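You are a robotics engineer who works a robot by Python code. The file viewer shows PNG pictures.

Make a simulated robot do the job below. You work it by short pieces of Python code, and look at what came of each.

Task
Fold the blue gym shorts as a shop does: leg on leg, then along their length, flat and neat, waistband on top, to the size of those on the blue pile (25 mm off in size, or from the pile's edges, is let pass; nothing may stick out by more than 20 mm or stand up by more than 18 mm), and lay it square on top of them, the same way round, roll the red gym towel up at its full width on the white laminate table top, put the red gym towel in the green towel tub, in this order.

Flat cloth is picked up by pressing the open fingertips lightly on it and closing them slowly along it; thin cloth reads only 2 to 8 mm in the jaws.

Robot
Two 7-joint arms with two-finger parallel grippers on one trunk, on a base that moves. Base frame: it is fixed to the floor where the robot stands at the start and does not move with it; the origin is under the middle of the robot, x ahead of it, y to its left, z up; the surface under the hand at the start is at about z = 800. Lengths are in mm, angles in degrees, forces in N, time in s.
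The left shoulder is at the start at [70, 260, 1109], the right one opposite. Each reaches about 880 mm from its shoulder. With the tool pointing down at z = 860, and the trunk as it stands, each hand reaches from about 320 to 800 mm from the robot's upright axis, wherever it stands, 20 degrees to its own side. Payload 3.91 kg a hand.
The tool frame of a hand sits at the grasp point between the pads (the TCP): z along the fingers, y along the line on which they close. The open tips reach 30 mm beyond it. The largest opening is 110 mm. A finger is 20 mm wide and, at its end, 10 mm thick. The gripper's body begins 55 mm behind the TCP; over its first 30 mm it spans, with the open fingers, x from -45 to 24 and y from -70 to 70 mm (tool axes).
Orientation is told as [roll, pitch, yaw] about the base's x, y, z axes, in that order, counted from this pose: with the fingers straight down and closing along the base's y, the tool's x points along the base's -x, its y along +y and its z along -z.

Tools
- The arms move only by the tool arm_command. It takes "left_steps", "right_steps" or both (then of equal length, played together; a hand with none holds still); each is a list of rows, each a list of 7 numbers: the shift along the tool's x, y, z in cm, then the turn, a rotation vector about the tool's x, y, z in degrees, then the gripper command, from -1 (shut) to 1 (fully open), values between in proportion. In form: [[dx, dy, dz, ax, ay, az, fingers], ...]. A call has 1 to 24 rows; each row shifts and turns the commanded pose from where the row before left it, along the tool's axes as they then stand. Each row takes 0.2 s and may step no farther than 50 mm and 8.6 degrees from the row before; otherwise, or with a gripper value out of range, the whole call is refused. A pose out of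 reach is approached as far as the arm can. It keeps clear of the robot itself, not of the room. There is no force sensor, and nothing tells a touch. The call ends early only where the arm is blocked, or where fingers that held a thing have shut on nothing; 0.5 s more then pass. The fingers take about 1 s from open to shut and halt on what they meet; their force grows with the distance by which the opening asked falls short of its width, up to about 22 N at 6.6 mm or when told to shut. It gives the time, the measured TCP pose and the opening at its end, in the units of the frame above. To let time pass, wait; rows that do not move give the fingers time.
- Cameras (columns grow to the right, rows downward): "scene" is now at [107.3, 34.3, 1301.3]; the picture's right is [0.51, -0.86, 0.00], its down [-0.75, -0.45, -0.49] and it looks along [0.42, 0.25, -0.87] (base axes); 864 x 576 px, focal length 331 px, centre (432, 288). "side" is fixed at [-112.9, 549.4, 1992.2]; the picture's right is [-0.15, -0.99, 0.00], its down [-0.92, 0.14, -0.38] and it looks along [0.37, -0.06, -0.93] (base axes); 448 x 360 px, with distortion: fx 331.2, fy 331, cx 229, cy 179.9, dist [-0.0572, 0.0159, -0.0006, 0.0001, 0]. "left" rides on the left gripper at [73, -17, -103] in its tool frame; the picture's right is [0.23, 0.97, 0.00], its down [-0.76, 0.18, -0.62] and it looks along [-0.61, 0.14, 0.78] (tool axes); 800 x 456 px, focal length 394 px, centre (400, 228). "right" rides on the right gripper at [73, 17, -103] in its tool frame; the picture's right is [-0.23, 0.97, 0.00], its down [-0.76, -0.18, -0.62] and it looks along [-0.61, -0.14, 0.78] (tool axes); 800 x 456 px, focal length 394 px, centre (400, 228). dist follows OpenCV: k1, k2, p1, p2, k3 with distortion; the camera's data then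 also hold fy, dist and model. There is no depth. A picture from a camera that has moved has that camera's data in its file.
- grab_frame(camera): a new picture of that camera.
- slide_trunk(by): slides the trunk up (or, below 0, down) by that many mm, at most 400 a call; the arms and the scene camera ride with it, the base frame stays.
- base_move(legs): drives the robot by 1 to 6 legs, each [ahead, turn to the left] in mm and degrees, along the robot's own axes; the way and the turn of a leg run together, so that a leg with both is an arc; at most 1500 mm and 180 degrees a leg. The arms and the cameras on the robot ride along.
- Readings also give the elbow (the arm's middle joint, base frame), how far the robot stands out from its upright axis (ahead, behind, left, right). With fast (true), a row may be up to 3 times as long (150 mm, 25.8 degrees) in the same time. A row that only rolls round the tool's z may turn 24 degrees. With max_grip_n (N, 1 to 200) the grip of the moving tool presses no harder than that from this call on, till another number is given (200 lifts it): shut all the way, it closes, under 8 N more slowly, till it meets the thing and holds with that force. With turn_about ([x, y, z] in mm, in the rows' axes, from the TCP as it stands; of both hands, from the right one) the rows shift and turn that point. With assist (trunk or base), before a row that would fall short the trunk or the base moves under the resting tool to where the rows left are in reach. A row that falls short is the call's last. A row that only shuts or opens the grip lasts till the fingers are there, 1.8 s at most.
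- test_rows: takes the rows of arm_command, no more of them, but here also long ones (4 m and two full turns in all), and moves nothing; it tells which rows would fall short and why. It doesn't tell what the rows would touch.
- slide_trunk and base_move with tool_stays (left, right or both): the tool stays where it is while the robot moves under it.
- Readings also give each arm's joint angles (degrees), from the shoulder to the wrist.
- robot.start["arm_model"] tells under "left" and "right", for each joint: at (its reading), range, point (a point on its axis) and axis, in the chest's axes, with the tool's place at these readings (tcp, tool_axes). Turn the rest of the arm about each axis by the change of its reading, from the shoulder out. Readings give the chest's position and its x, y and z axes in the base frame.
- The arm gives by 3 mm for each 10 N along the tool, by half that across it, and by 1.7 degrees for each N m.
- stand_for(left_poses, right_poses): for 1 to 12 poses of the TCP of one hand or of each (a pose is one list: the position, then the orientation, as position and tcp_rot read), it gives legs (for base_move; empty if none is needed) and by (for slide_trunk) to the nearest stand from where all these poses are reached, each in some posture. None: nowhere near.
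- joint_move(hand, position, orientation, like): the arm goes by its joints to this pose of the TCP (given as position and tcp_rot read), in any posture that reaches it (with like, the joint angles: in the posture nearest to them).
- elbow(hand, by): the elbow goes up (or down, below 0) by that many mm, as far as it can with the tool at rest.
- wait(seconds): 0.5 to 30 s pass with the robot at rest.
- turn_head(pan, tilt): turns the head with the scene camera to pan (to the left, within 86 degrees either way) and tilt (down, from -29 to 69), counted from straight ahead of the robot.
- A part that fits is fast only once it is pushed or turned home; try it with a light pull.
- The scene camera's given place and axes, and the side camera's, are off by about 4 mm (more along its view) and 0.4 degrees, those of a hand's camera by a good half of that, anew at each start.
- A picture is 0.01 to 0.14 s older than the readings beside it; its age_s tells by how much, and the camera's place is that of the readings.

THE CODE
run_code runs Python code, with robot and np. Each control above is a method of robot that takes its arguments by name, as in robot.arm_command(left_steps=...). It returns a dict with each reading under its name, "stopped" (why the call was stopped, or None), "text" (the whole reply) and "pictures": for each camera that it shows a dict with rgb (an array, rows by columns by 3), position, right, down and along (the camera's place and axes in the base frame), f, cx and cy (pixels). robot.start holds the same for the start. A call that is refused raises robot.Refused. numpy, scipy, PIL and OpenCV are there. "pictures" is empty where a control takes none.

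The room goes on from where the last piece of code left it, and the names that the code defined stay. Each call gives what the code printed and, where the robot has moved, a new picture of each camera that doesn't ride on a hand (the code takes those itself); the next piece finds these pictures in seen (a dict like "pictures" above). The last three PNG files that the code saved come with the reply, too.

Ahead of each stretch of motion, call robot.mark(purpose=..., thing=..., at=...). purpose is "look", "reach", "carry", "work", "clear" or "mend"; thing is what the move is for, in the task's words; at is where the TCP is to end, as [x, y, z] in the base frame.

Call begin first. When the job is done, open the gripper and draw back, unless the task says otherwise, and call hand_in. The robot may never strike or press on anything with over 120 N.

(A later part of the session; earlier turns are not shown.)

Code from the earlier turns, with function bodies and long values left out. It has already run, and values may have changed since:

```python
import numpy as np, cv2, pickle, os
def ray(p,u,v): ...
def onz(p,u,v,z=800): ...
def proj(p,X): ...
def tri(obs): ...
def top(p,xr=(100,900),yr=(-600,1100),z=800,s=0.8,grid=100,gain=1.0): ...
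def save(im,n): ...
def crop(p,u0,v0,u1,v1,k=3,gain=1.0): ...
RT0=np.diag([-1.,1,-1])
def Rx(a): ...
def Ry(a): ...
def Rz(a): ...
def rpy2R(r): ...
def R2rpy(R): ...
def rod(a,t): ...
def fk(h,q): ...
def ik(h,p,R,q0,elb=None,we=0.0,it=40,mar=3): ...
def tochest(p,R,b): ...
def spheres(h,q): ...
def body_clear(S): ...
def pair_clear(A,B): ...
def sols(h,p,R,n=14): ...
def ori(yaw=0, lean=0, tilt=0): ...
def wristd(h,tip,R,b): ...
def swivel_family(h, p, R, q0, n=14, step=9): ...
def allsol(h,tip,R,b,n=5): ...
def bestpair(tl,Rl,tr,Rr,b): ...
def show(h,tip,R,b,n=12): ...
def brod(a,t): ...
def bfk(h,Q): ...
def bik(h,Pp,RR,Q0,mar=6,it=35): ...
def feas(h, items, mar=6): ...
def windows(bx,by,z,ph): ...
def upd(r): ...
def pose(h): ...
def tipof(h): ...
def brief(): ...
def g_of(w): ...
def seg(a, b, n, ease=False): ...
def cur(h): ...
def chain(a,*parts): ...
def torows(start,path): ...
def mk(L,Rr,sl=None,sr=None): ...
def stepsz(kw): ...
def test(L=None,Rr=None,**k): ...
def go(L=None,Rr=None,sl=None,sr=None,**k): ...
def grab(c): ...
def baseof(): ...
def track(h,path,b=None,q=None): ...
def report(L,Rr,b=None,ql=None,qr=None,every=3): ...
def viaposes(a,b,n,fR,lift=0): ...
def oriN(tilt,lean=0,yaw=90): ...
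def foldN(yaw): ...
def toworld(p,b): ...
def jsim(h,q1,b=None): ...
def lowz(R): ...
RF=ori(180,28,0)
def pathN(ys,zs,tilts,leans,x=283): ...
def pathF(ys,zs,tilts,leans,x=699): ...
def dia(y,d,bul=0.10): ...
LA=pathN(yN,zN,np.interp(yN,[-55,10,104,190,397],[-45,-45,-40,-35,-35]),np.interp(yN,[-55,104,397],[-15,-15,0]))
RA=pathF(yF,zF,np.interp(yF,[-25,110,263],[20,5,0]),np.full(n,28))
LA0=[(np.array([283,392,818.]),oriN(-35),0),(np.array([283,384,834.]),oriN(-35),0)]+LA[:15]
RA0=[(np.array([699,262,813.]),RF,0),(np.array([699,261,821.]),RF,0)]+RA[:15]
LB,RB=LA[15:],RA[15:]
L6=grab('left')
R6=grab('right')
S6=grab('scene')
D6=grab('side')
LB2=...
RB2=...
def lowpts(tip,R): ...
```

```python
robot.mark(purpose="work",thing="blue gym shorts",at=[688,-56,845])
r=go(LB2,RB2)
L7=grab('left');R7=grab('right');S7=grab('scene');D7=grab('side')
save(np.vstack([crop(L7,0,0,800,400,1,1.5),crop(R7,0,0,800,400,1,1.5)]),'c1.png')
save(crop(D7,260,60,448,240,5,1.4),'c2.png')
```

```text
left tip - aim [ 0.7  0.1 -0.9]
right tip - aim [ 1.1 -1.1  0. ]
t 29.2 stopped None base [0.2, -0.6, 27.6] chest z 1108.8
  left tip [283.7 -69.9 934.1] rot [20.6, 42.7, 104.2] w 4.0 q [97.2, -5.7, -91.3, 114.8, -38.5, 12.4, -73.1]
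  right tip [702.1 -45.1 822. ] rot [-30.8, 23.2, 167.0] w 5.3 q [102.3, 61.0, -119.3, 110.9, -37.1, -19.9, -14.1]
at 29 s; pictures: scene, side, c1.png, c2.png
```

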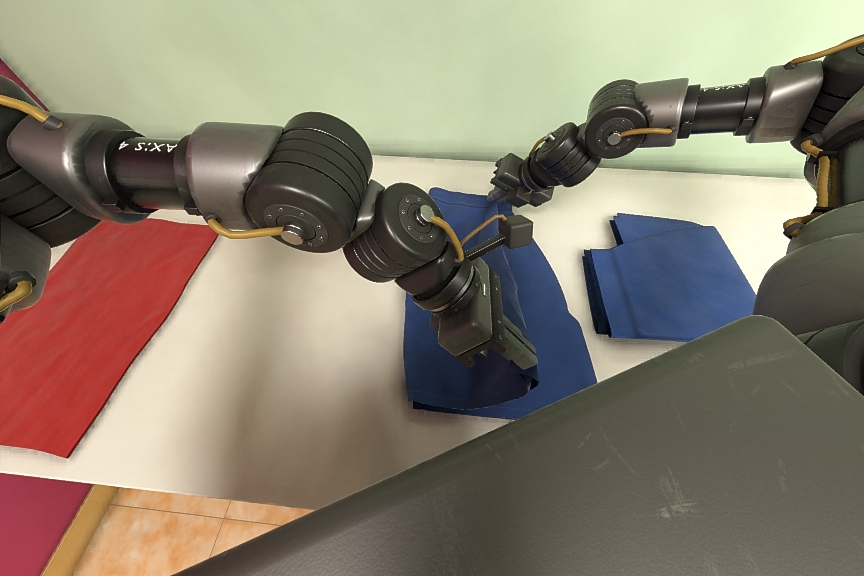

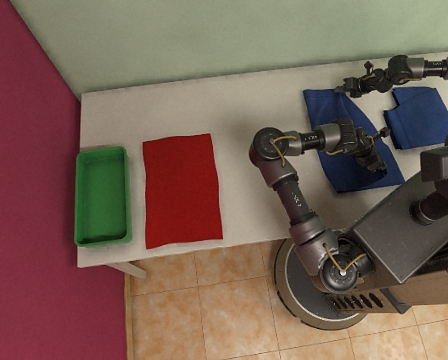

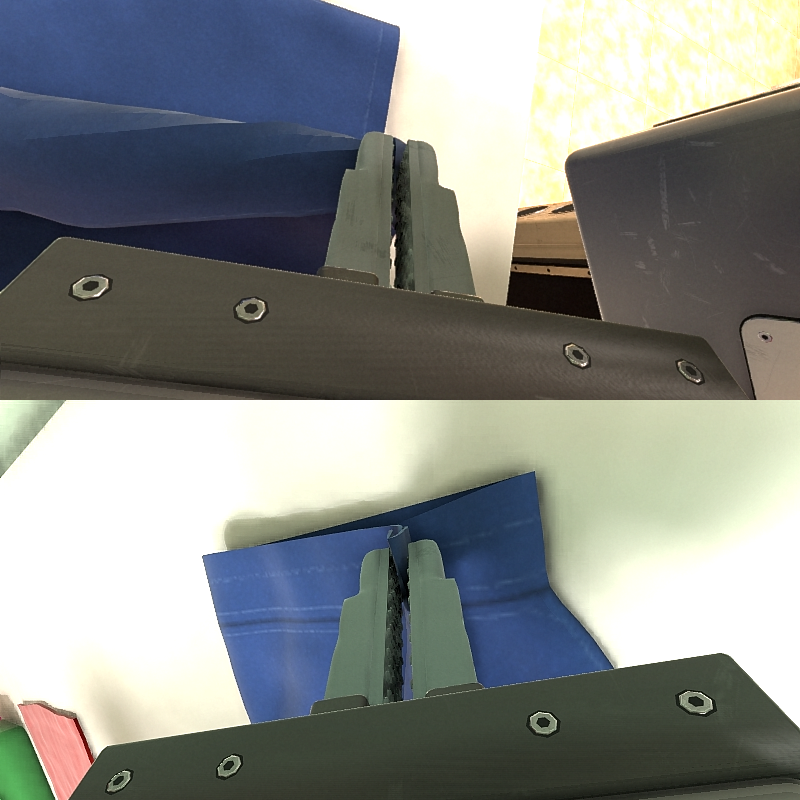

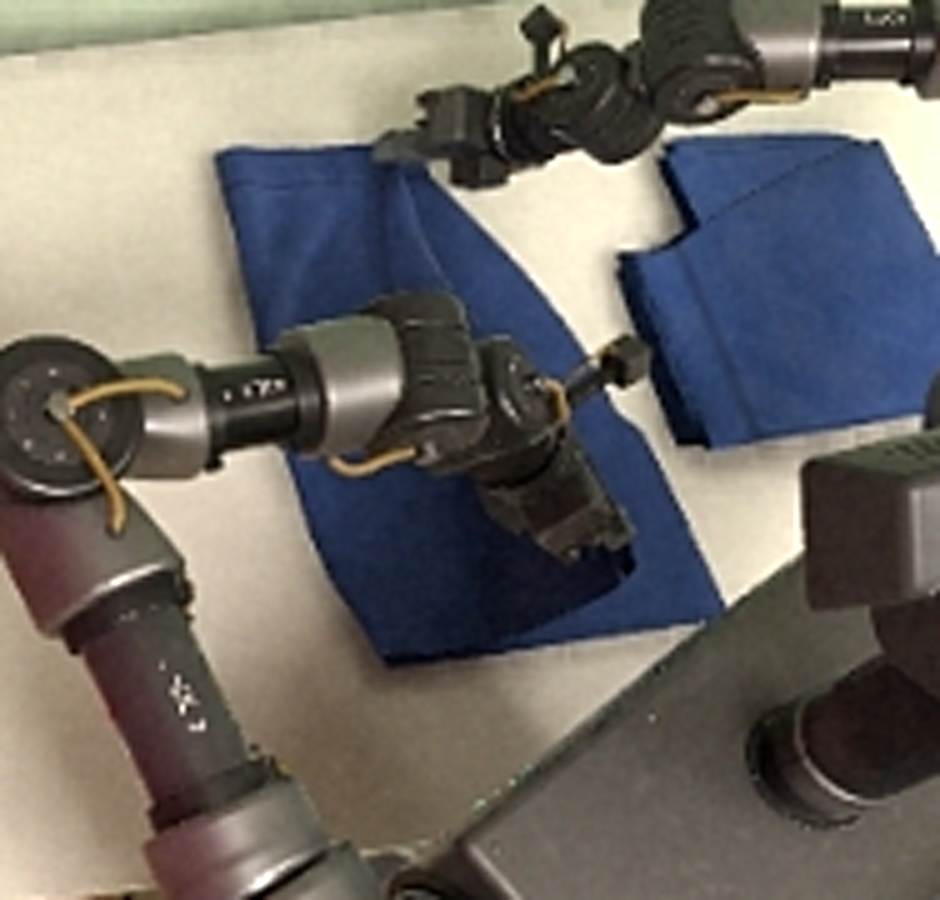

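```python
save(crop(S7,380,160,620,440,4,1.7),'c1.png')
save(crop(L7,0,0,500,300,2,2.0),'c2.png')
save(crop(R7,180,40,640,340,3,1.8),'c3.png')
print('fold corner',tri([(S7,431,188),(R7,203,155)]),'low corner',onz(R7,535,72,815).round(),onz(R7,535,72,805).round())
print('hem out low',onz(L7,399,27,807).round(),'hem in',onz(S7,412,402,815).round(),onz(S7,414,409,807).round())
```

```text
fold corner (array([729.2,  90.7, 820.9]), [3.0, 3.0]) low corner [723. -97. 815.] [724. -95. 805.]
hem out low [ 252. -210.  807.] hem in [255.  73. 815.] [247.  69. 807.]
at 29 s; pictures: c1.png, c2.png, c3.png
```

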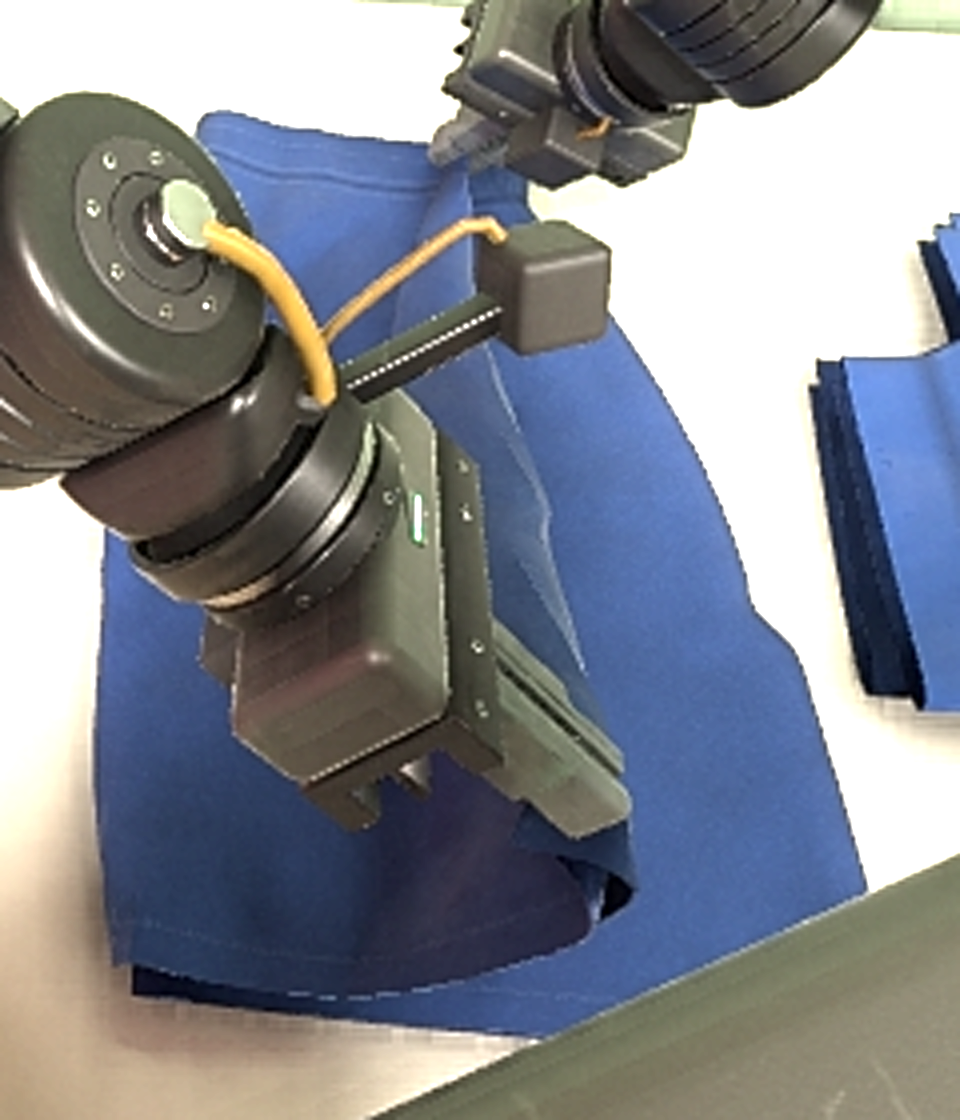

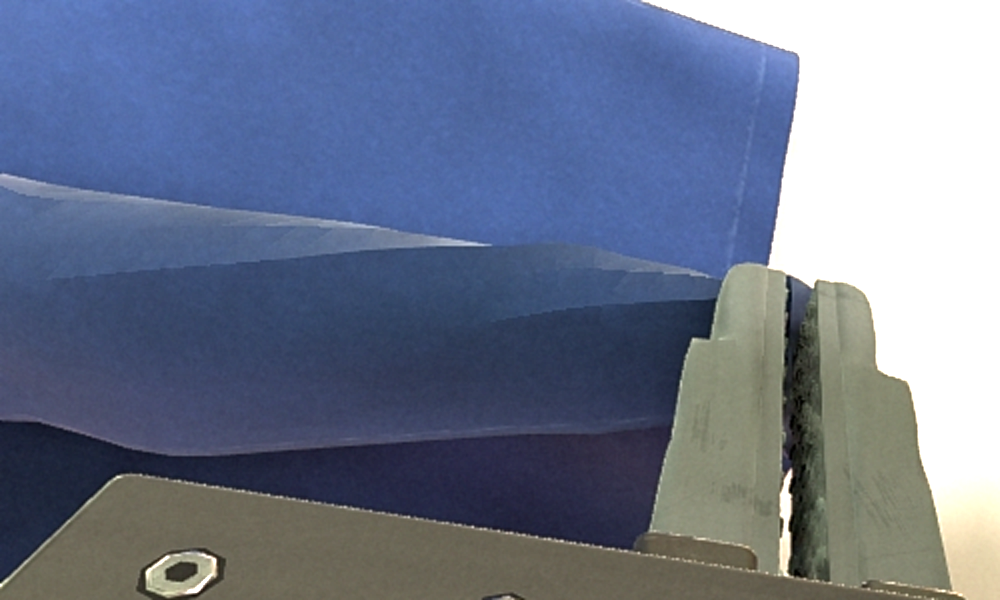

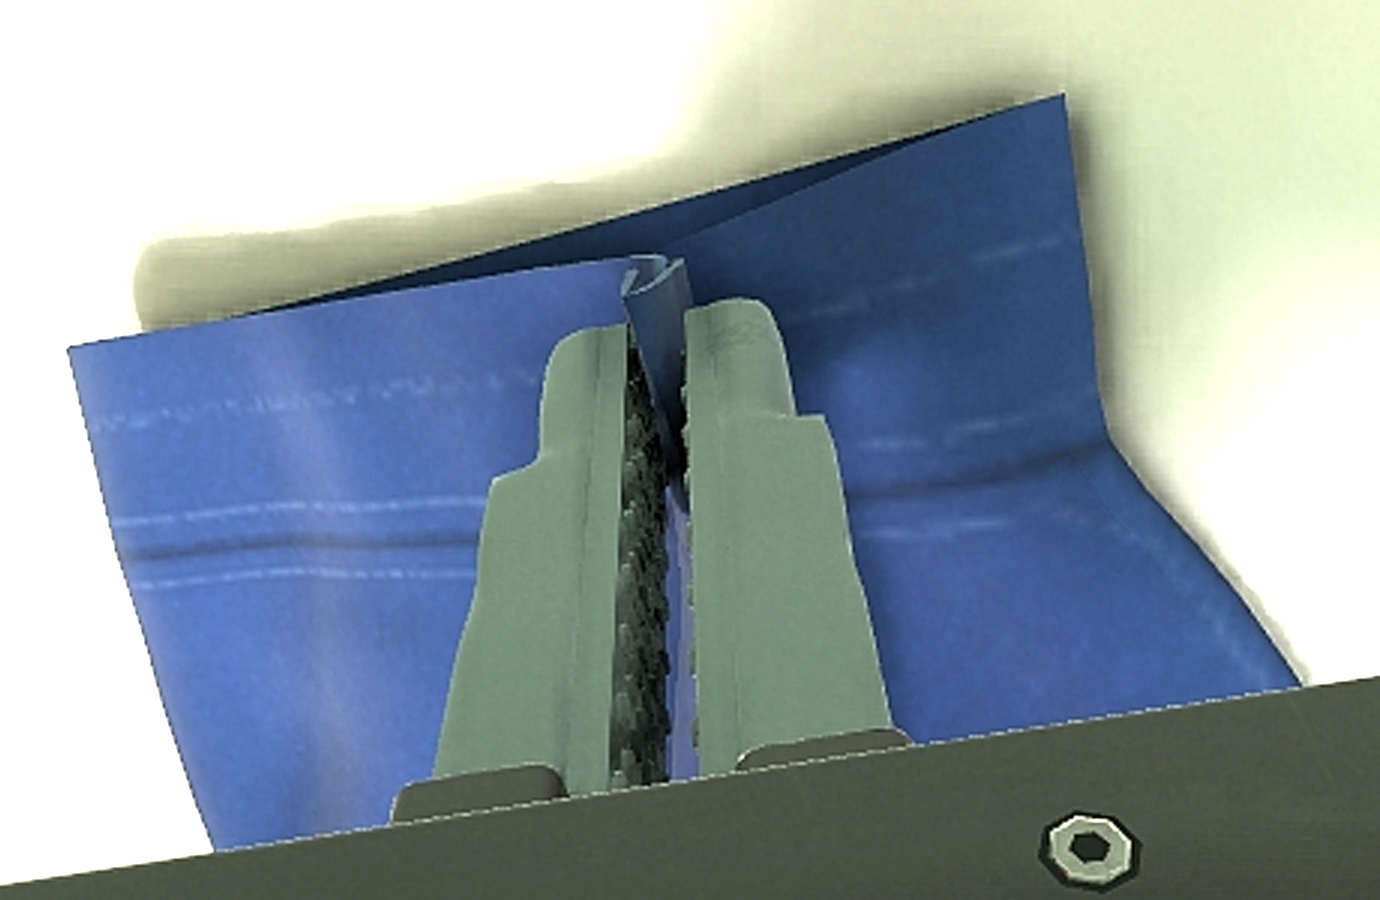

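```python
ph=[('N now','left',tipof('left'),pose('left')[1]),
    ('N -110 t-15','left',(283,-115,895),oriN(-15,-10)),
    ('N -160 t15','left',(283,-160,850),oriN(15,-5)),
    ('N end t30','left',(283,-185,825),oriN(30,0)),
    ('N end t40','left',(283,-185,825),oriN(40,0)),
    ('N end t50','left',(283,-185,825),oriN(50,0))]
for d in (150,200,260):
    windows(round(-d*np.cos(np.radians(27.6))),round(-d*np.sin(np.radians(27.6))),1109,ph)
```

```text
base -133 -69 1109              |    |    |    |    |    
N now                        ......############....... (np.int64(-20), np.int64(35))
N -110 t-15                  ....##########........... (np.int64(-30), np.int64(15))
N -160 t15                   #########................ (np.int64(-50), np.int64(-10))
N end t30                    ######................... (np.int64(-50), np.int64(-25))
N end t40                    ####..................... (np.int64(-50), np.int64(-35))
N end t50                    ##....................... (np.int64(-50), np.int64(-45))
base -177 -93 1109              |    |    |    |    |    
N now                        ....##############....... (np.int64(-30), np.int64(35))
N -110 t-15                  ...###########........... (np.int64(-35), np.int64(15))
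N -160 t15                   #########................ (np.int64(-50), np.int64(-10))
N end t30                    ######................... (np.int64(-50), np.int64(-25))
N end t40                    #####.................... (np.int64(-50), np.int64(-30))
N end t50                    ......................... 
base -230 -120 1109              |    |    |    |    |    
N now                        #################........ (np.int64(-50), np.int64(30))
N -110 t-15                  .#############........... (np.int64(-45), np.int64(15))
N -160 t15                   ##########............... (np.int64(-50), np.int64(-5))
N end t30                    #######.................. (np.int64(-50), np.int64(-20))
N end t40                    ###...................... (np.int64(-50), np.int64(-40))
N end t50                    .........................
at 29 s; pictures: none, as the robot has not moved
```

```python
c=cur('right');zt=c[1][:,2]
robot.mark(purpose="clear",thing="blue gym shorts",at=[600,-130,985])
RA=chain(c,((c[0]-3*zt,c[1],16),1),((c[0]-8*zt,c[1],28),2),((c[0]-45*zt+[0,-10,0],c[1],34),3))
RA+=seg(RA[-1],((610,-130,955),Rz(130)@RT0,45),9,True)
test(None,RA);report(None,RA)
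r=go(None,RA)
R8=grab('right');S8=grab('scene');L8=grab('left')
save(crop(S8,380,160,620,440,4,1.7),'c1.png');save(np.vstack([crop(L8,0,0,800,400,1,1.5),crop(R8,0,0,800,400,1,1.5)]),'c2.png')
```

```text
right_steps 15 max mm 17.5 max deg 7.9
every row is in reach
0 [97, -6, -91, 115, -38, 12, -73]  [99, 62, -114, 111, -40, -20, -15] 0 pair 140 body 40 151
3 [97, -6, -91, 115, -38, 12, -73]  [95, 65, -104, 114, -46, -21, -15] 0 pair 144 body 40 155
6 [97, -6, -91, 115, -38, 12, -73]  [97, 68, -99, 118, -57, -19, -7] 0 pair 148 body 40 158
9 [97, -6, -91, 115, -38, 12, -73]  [117, 60, -113, 117, -70, -5, 20] 0 pair 142 body 40 148
12 [97, -6, -91, 115, -38, 12, -73]  [133, 50, -131, 112, -71, 16, 37] 0 pair 140 body 40 133
14 [97, -6, -91, 115, -38, 12, -73]  [136, 47, -134, 109, -73, 26, 41] 0 pair 138 body 40 128
right tip - aim [0.5 0.2 0.2]
t 32.8 stopped None base [0.1, -0.6, 27.6] chest z 1108.8
  left tip [283.5 -70.  933.9] rot [20.6, 42.7, 104.2] w 4.0 q [97.1, -5.7, -91.3, 114.8, -38.5, 12.3, -73.1]
  right tip [ 610.5 -129.8  955.2] rot [0.0, -0.2, 129.9] w 43.2 q [133.1, 48.8, -128.7, 108.0, -77.8, 24.4, 40.1]
at 33 s; pictures: scene, side, c1.png, c2.png
```

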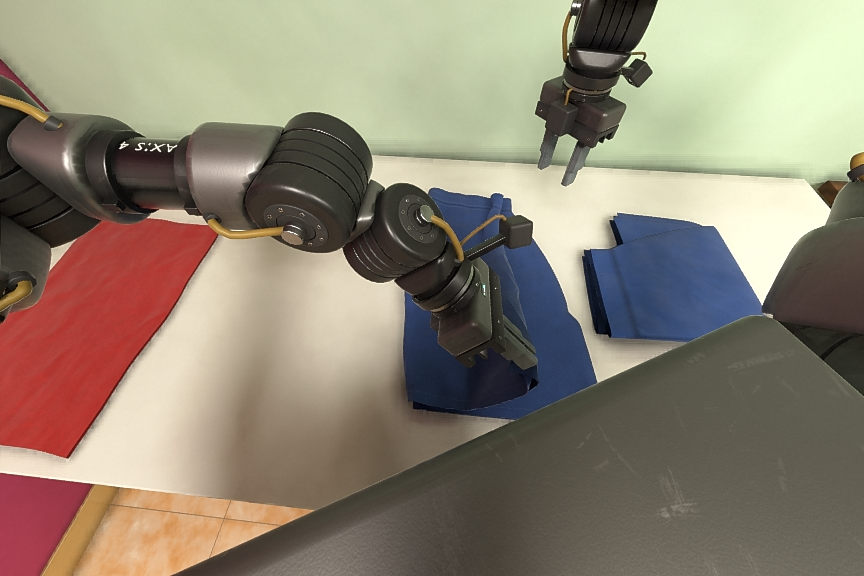

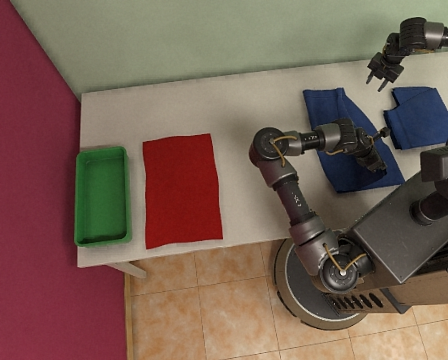

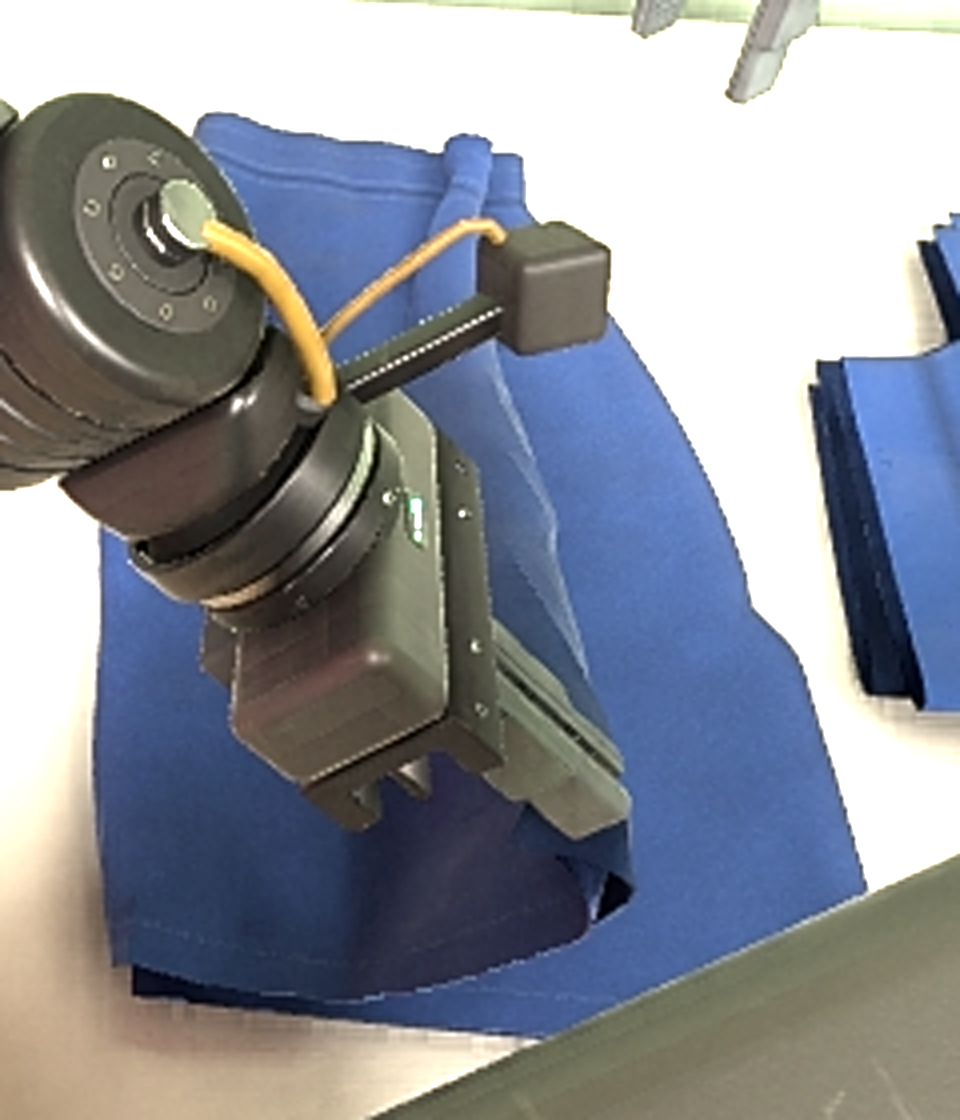

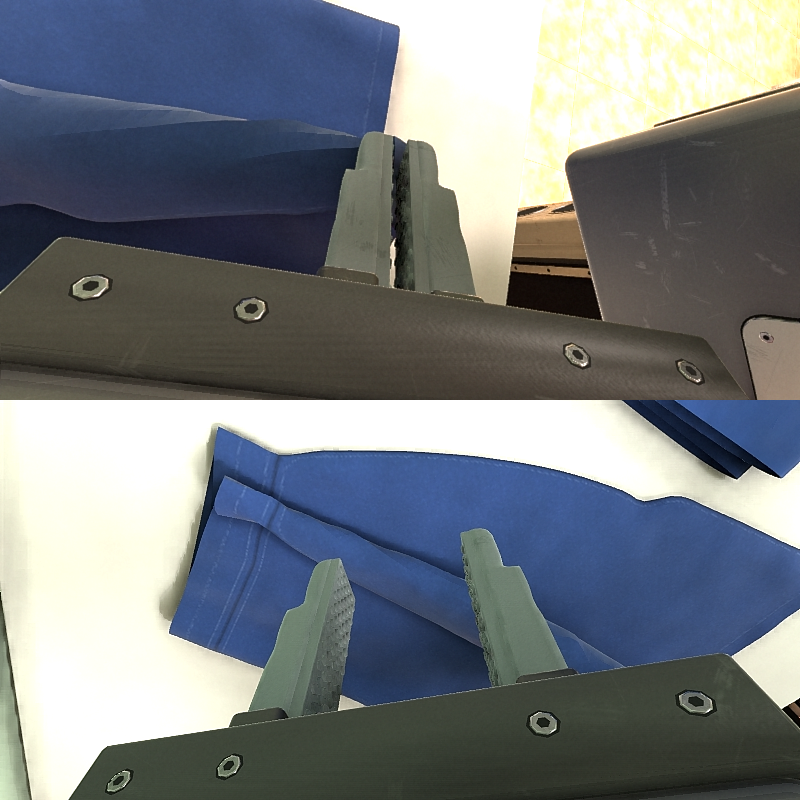

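```python
robot.mark(purpose="work",thing="blue gym shorts",at=[290,-50,955])
r=upd(robot.base_move(legs=[[-220,0],[0,-55]],tool_stays='left'));brief();print(r['text'][:200])
S9=grab('scene');L9=grab('left')
save(crop(L9,0,0,800,400,1,1.5),'c1.png')
```

```text
t 45.9 stopped None base [-196.1, -102.2, -27.0] chest z 1108.4
  left tip [283.9 -67.8 933.9] rot [20.7, 42.8, 104.5] w 4.0 q [102.1, 76.6, -97.0, 132.6, -46.0, 19.6, -80.6]
  right tip [  53.9 -673.6  955.4] rot [0.1, -0.3, 75.5] w 43.2 q [132.5, 49.0, -127.6, 107.8, -78.6, 24.4, 39.8]
time_s: 45.9
left_position: [289.4, -46.7, 954.5]
left_tcp_rot: [20.7, 42.8, 104.5]
left_grip_width: 4.0
left_joint angles: [102.1, 76.6, -97.0, 132.6, -46.0, 19.6, -80.6]
left_elbow: [252.0, 367.0, 1
at 46 s; pictures: scene, side, c1.png
```

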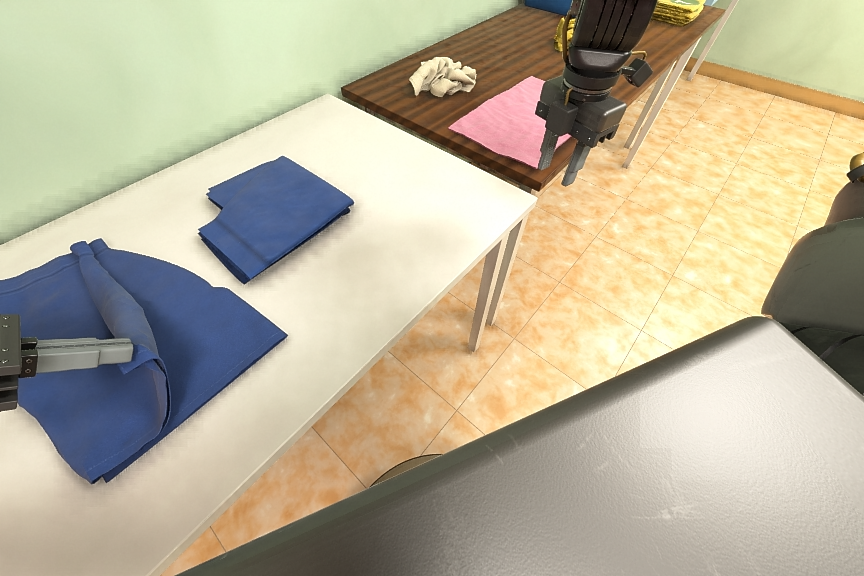

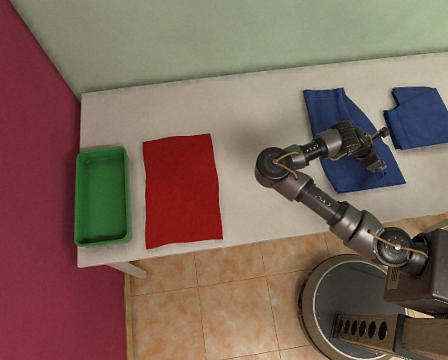

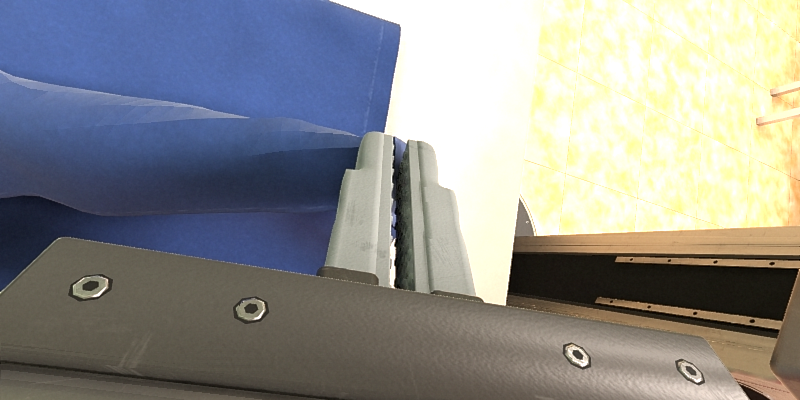

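```python
a=cur('left')
LA=chain(a,(((283,-85,925),oriN(-20,-12),0),4),(((282,-112,902),oriN(10,-7),0),5),(((281,-145,868),oriN(30,-3),0),5),(((281,-175,828),oriN(36,0),0),6))
test(LA);report(LA,None);print(lowpts(*LA[-1][:2]))
```

```text
left_steps 20 max mm 11.5 max deg 6.2
every row is in reach
0 [104, 72, -95, 132, -53, 20, -78] 0 [132, 49, -128, 108, -79, 24, 40]  pair 560 body 162 131
3 [114, 55, -103, 128, -64, 22, -72] 0 [132, 49, -128, 108, -79, 24, 40]  pair 540 body 141 131
6 [123, 35, -118, 122, -63, 25, -66] 0 [132, 49, -128, 108, -79, 24, 40]  pair 477 body 107 131
9 [123, 17, -126, 114, -65, 31, -65] 0 [132, 49, -128, 108, -79, 24, 40]  pair 427 body 72 131
12 [120, 2, -132, 104, -68, 37, -66] 0 [132, 49, -128, 108, -79, 24, 40]  pair 394 body 46 131
15 [117, -6, -135, 97, -71, 40, -68] 0 [132, 49, -128, 108, -79, 24, 40]  pair 362 body 34 131
18 [114, -12, -138, 91, -72, 41, -69] 0 [132, 49, -128, 108, -79, 24, 40]  pair 340 body 26 131
19 [111, -12, -137, 88, -76, 40, -71] 0 [132, 49, -128, 108, -79, 24, 40]  pair 333 body 27 131
[ 321. -332.  878.]
at 46 s; pictures: scene, side
```

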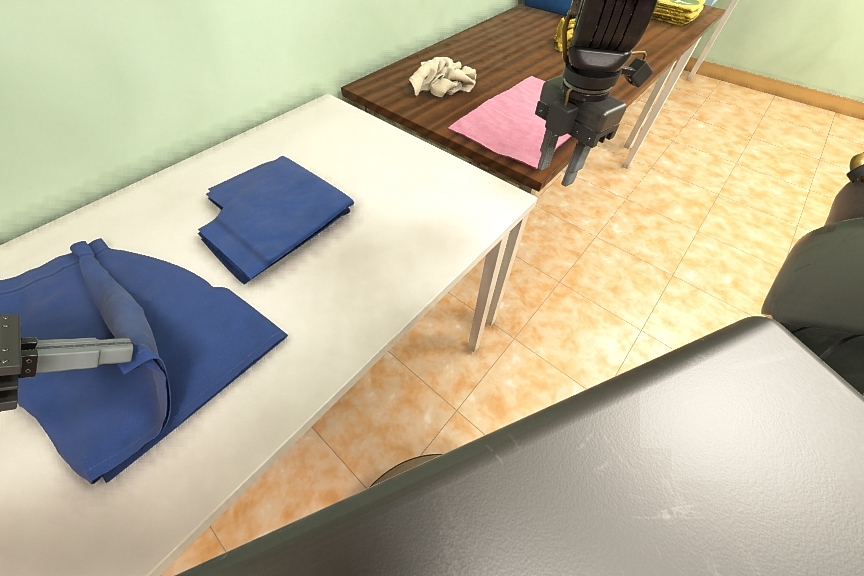

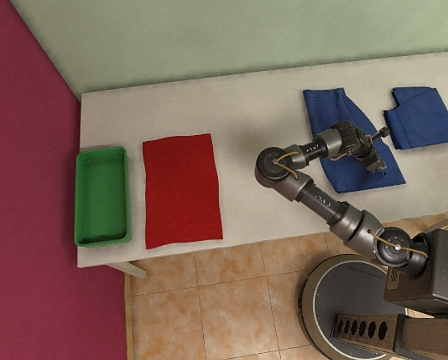

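```python
robot.mark(purpose="work",thing="blue gym shorts",at=[281,-193,852])
r=go(LA[:14])
S9=grab('scene');L9=grab('left')
save(crop(L9,0,0,800,400,1,1.5),'c1.png');save(crop(S9,0,200,320,500,3,1.6),'c2.png');save(crop(grab('side'),280,60,448,240,5,1.4),'c3.png')
```

```text
left tip - aim [-1.1 -0.8 -0.3]
t 49.3 stopped None base [-196.1, -102.2, -27.0] chest z 1108.3
  left tip [ 279.9 -145.8  867.7] rot [3.3, -30.1, 88.2] w 3.8 q [117.2, -1.3, -130.4, 100.2, -74.1, 37.7, -68.5]
  right tip [  53.8 -674.1  955.3] rot [0.1, -0.3, 75.5] w 43.2 q [132.6, 49.0, -127.6, 107.8, -78.7, 24.4, 39.8]
at 50 s; pictures: scene, side, c1.png, c2.png, c3.png
```

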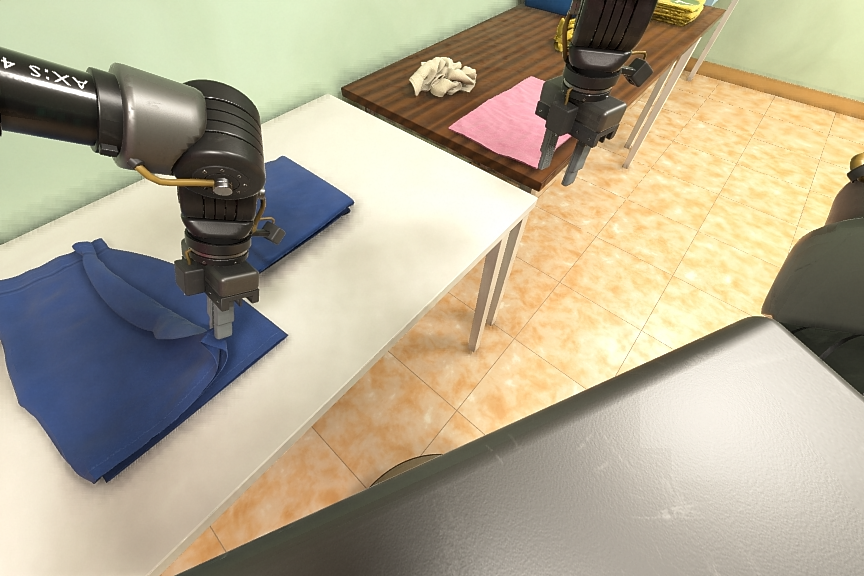

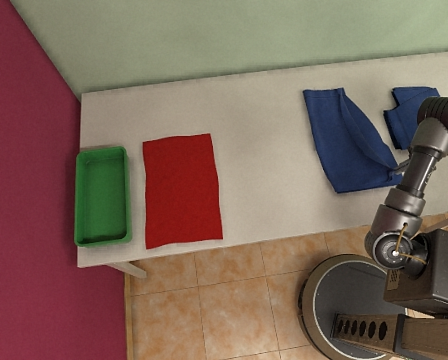

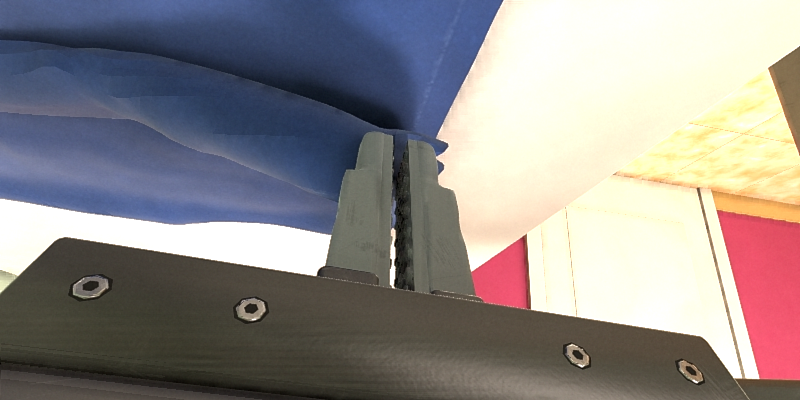

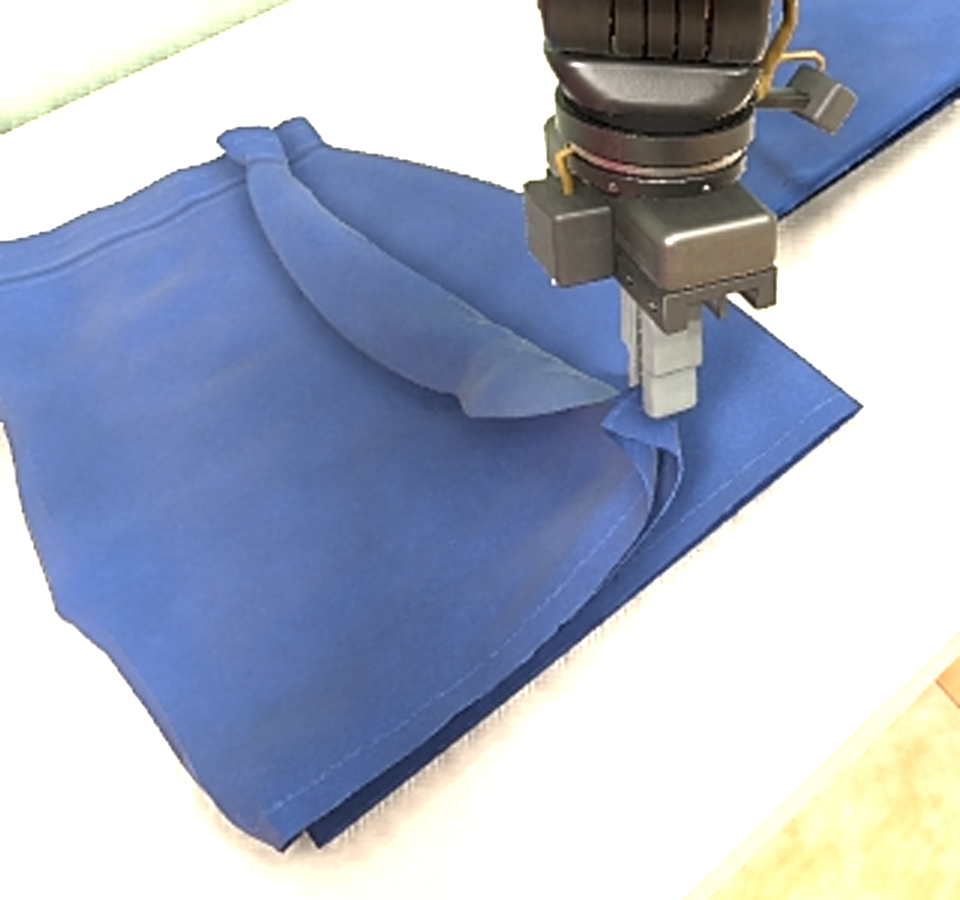

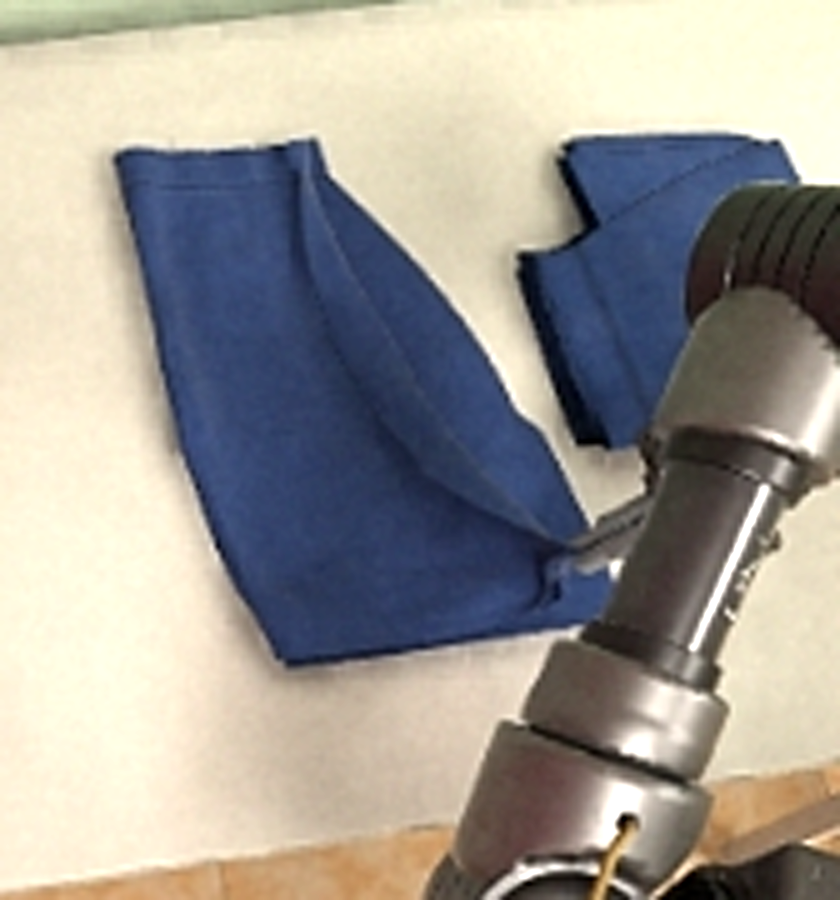

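```python
a=cur('left')
LA=chain(a,(((280,-176,826),oriN(36,0),0),6))
e=LA[-1];zt=e[1][:,2]
LA+=chain(e,((e[0]+[-4,0,0],e[1],16),1),((e[0]+[-10,-2,0],e[1],40),3),((e[0]+[-10,-30,22],e[1],40),3),((e[0]+[10,-25,70],oriN(15,0),40),4))
test(LA)
robot.mark(purpose="work",thing="blue gym shorts",at=[280,-194,850])
r=go(LA)
S9=grab('scene');L9=grab('left');D9=grab('side')
save(crop(L9,0,0,800,400,1,1.5),'c1.png');save(crop(S9,0,200,320,500,3,1.6),'c2.png');save(crop(D9,280,60,448,240,5,1.4),'c3.png')
```

```text
left_steps 17 max mm 14.8 max deg 5.3
every row is in reach
left tip - aim [1.1 0.6 0.3]
t 53.4 stopped None base [-196.1, -102.2, -27.0] chest z 1108.1
  left tip [ 291.1 -200.4  896.3] rot [0.1, -14.6, 90.2] w 39.8 q [121.5, 3.9, -124.4, 101.5, -67.4, 32.2, -63.7]
  right tip [  54.2 -673.7  955.4] rot [0.1, -0.3, 75.5] w 43.2 q [132.6, 49.0, -127.6, 107.8, -78.7, 24.5, 39.8]
at 53 s; pictures: scene, side, c1.png, c2.png, c3.png
```

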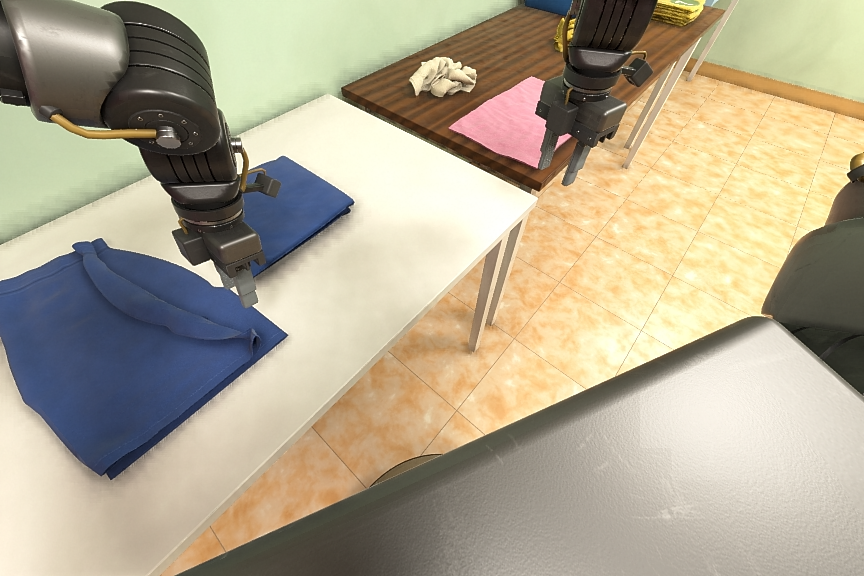

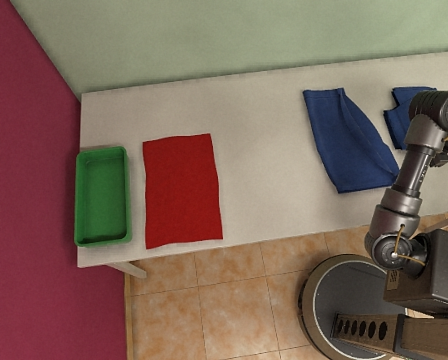

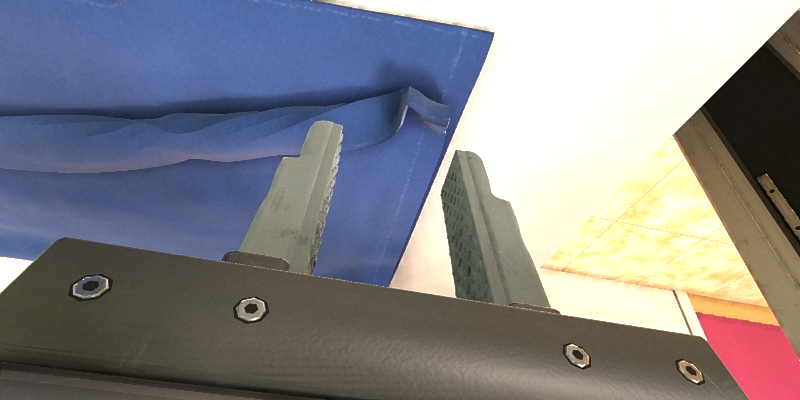

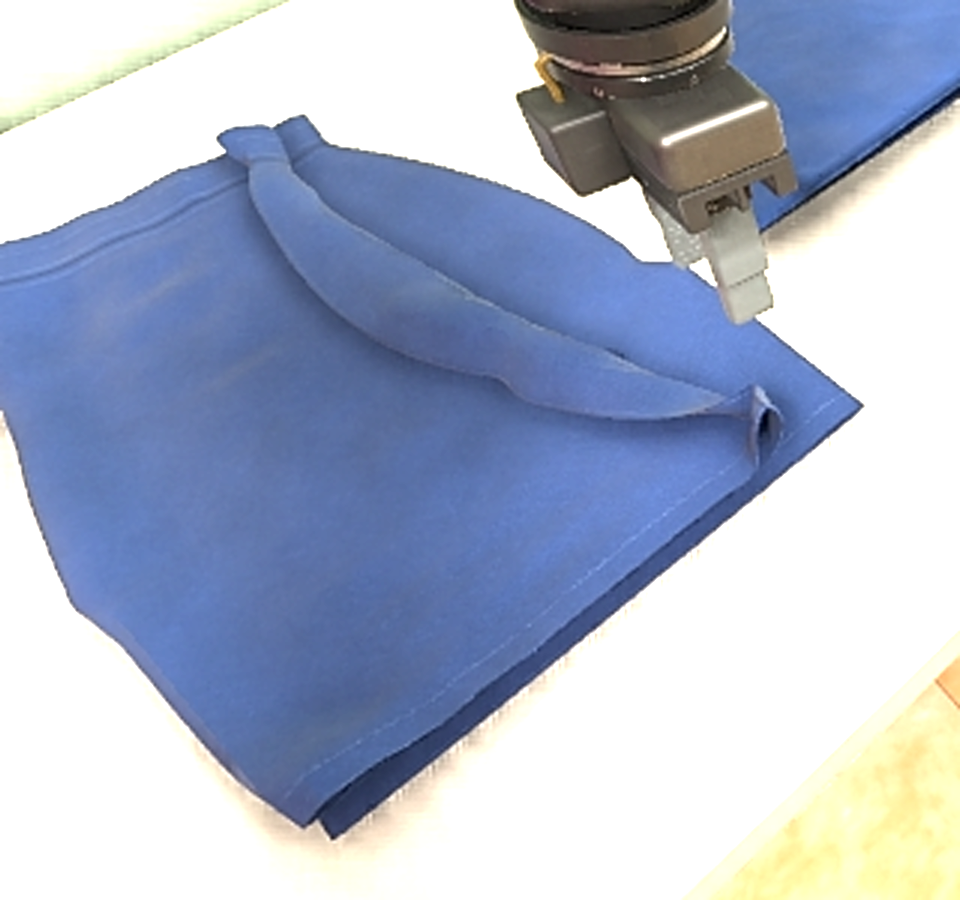

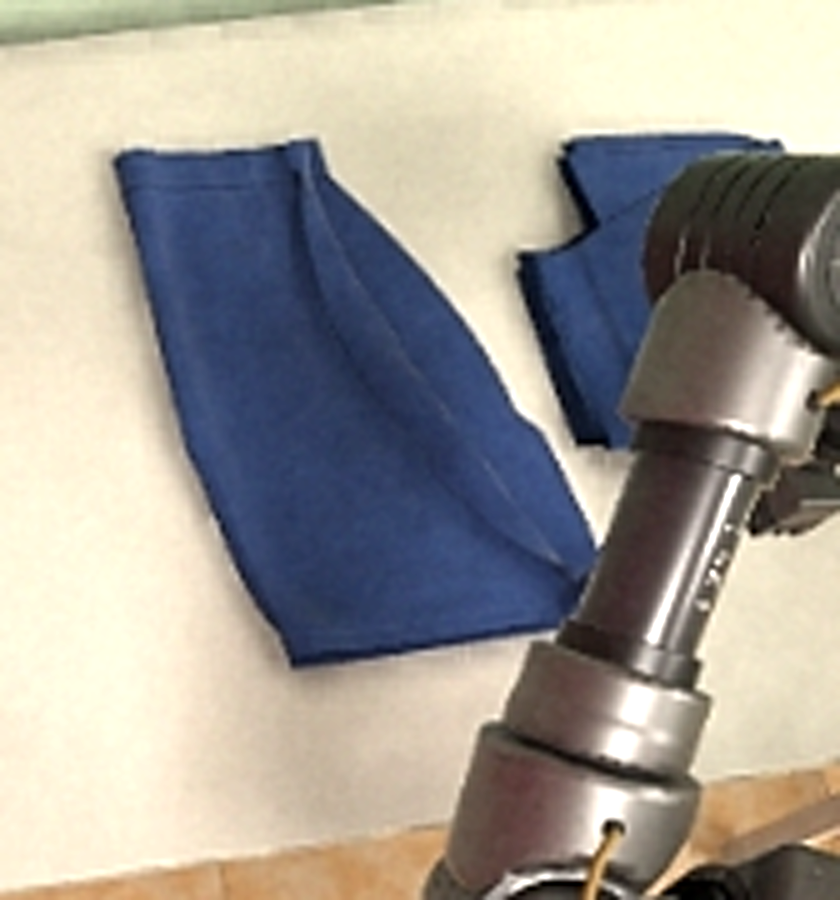

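```python
save(np.hstack([top(S9,xr=(200,780),yr=(-260,160),z=815,s=1.7,grid=50,gain=1.5),top(L9,xr=(200,780),yr=(-260,160),z=815,s=1.7,grid=50,gain=1.6)]),'t1.png')
save(crop(L9,0,0,520,280,2.6,1.7),'c1.png')
print('notch',tri([(S9,503/3,200+380/3),(L9,192,158)]))
print('hem corner peak',tri([(S9,755/3,200+386/3),(L9,409,87)]))
print('low hem corner',tri([(S9,863/3,200+405/3),(L9,494,32)]))
```

```text
notch (array([416.4, -86.6, 809.1]), [2.6, 2.6])
hem corner peak (array([ 288.9, -182. ,  821.5]), [3.5, 3.5])
low hem corner (array([ 250.8, -213.7,  801.3]), [1.0, 1.0])
at 53 s; pictures: t1.png, c1.png
```

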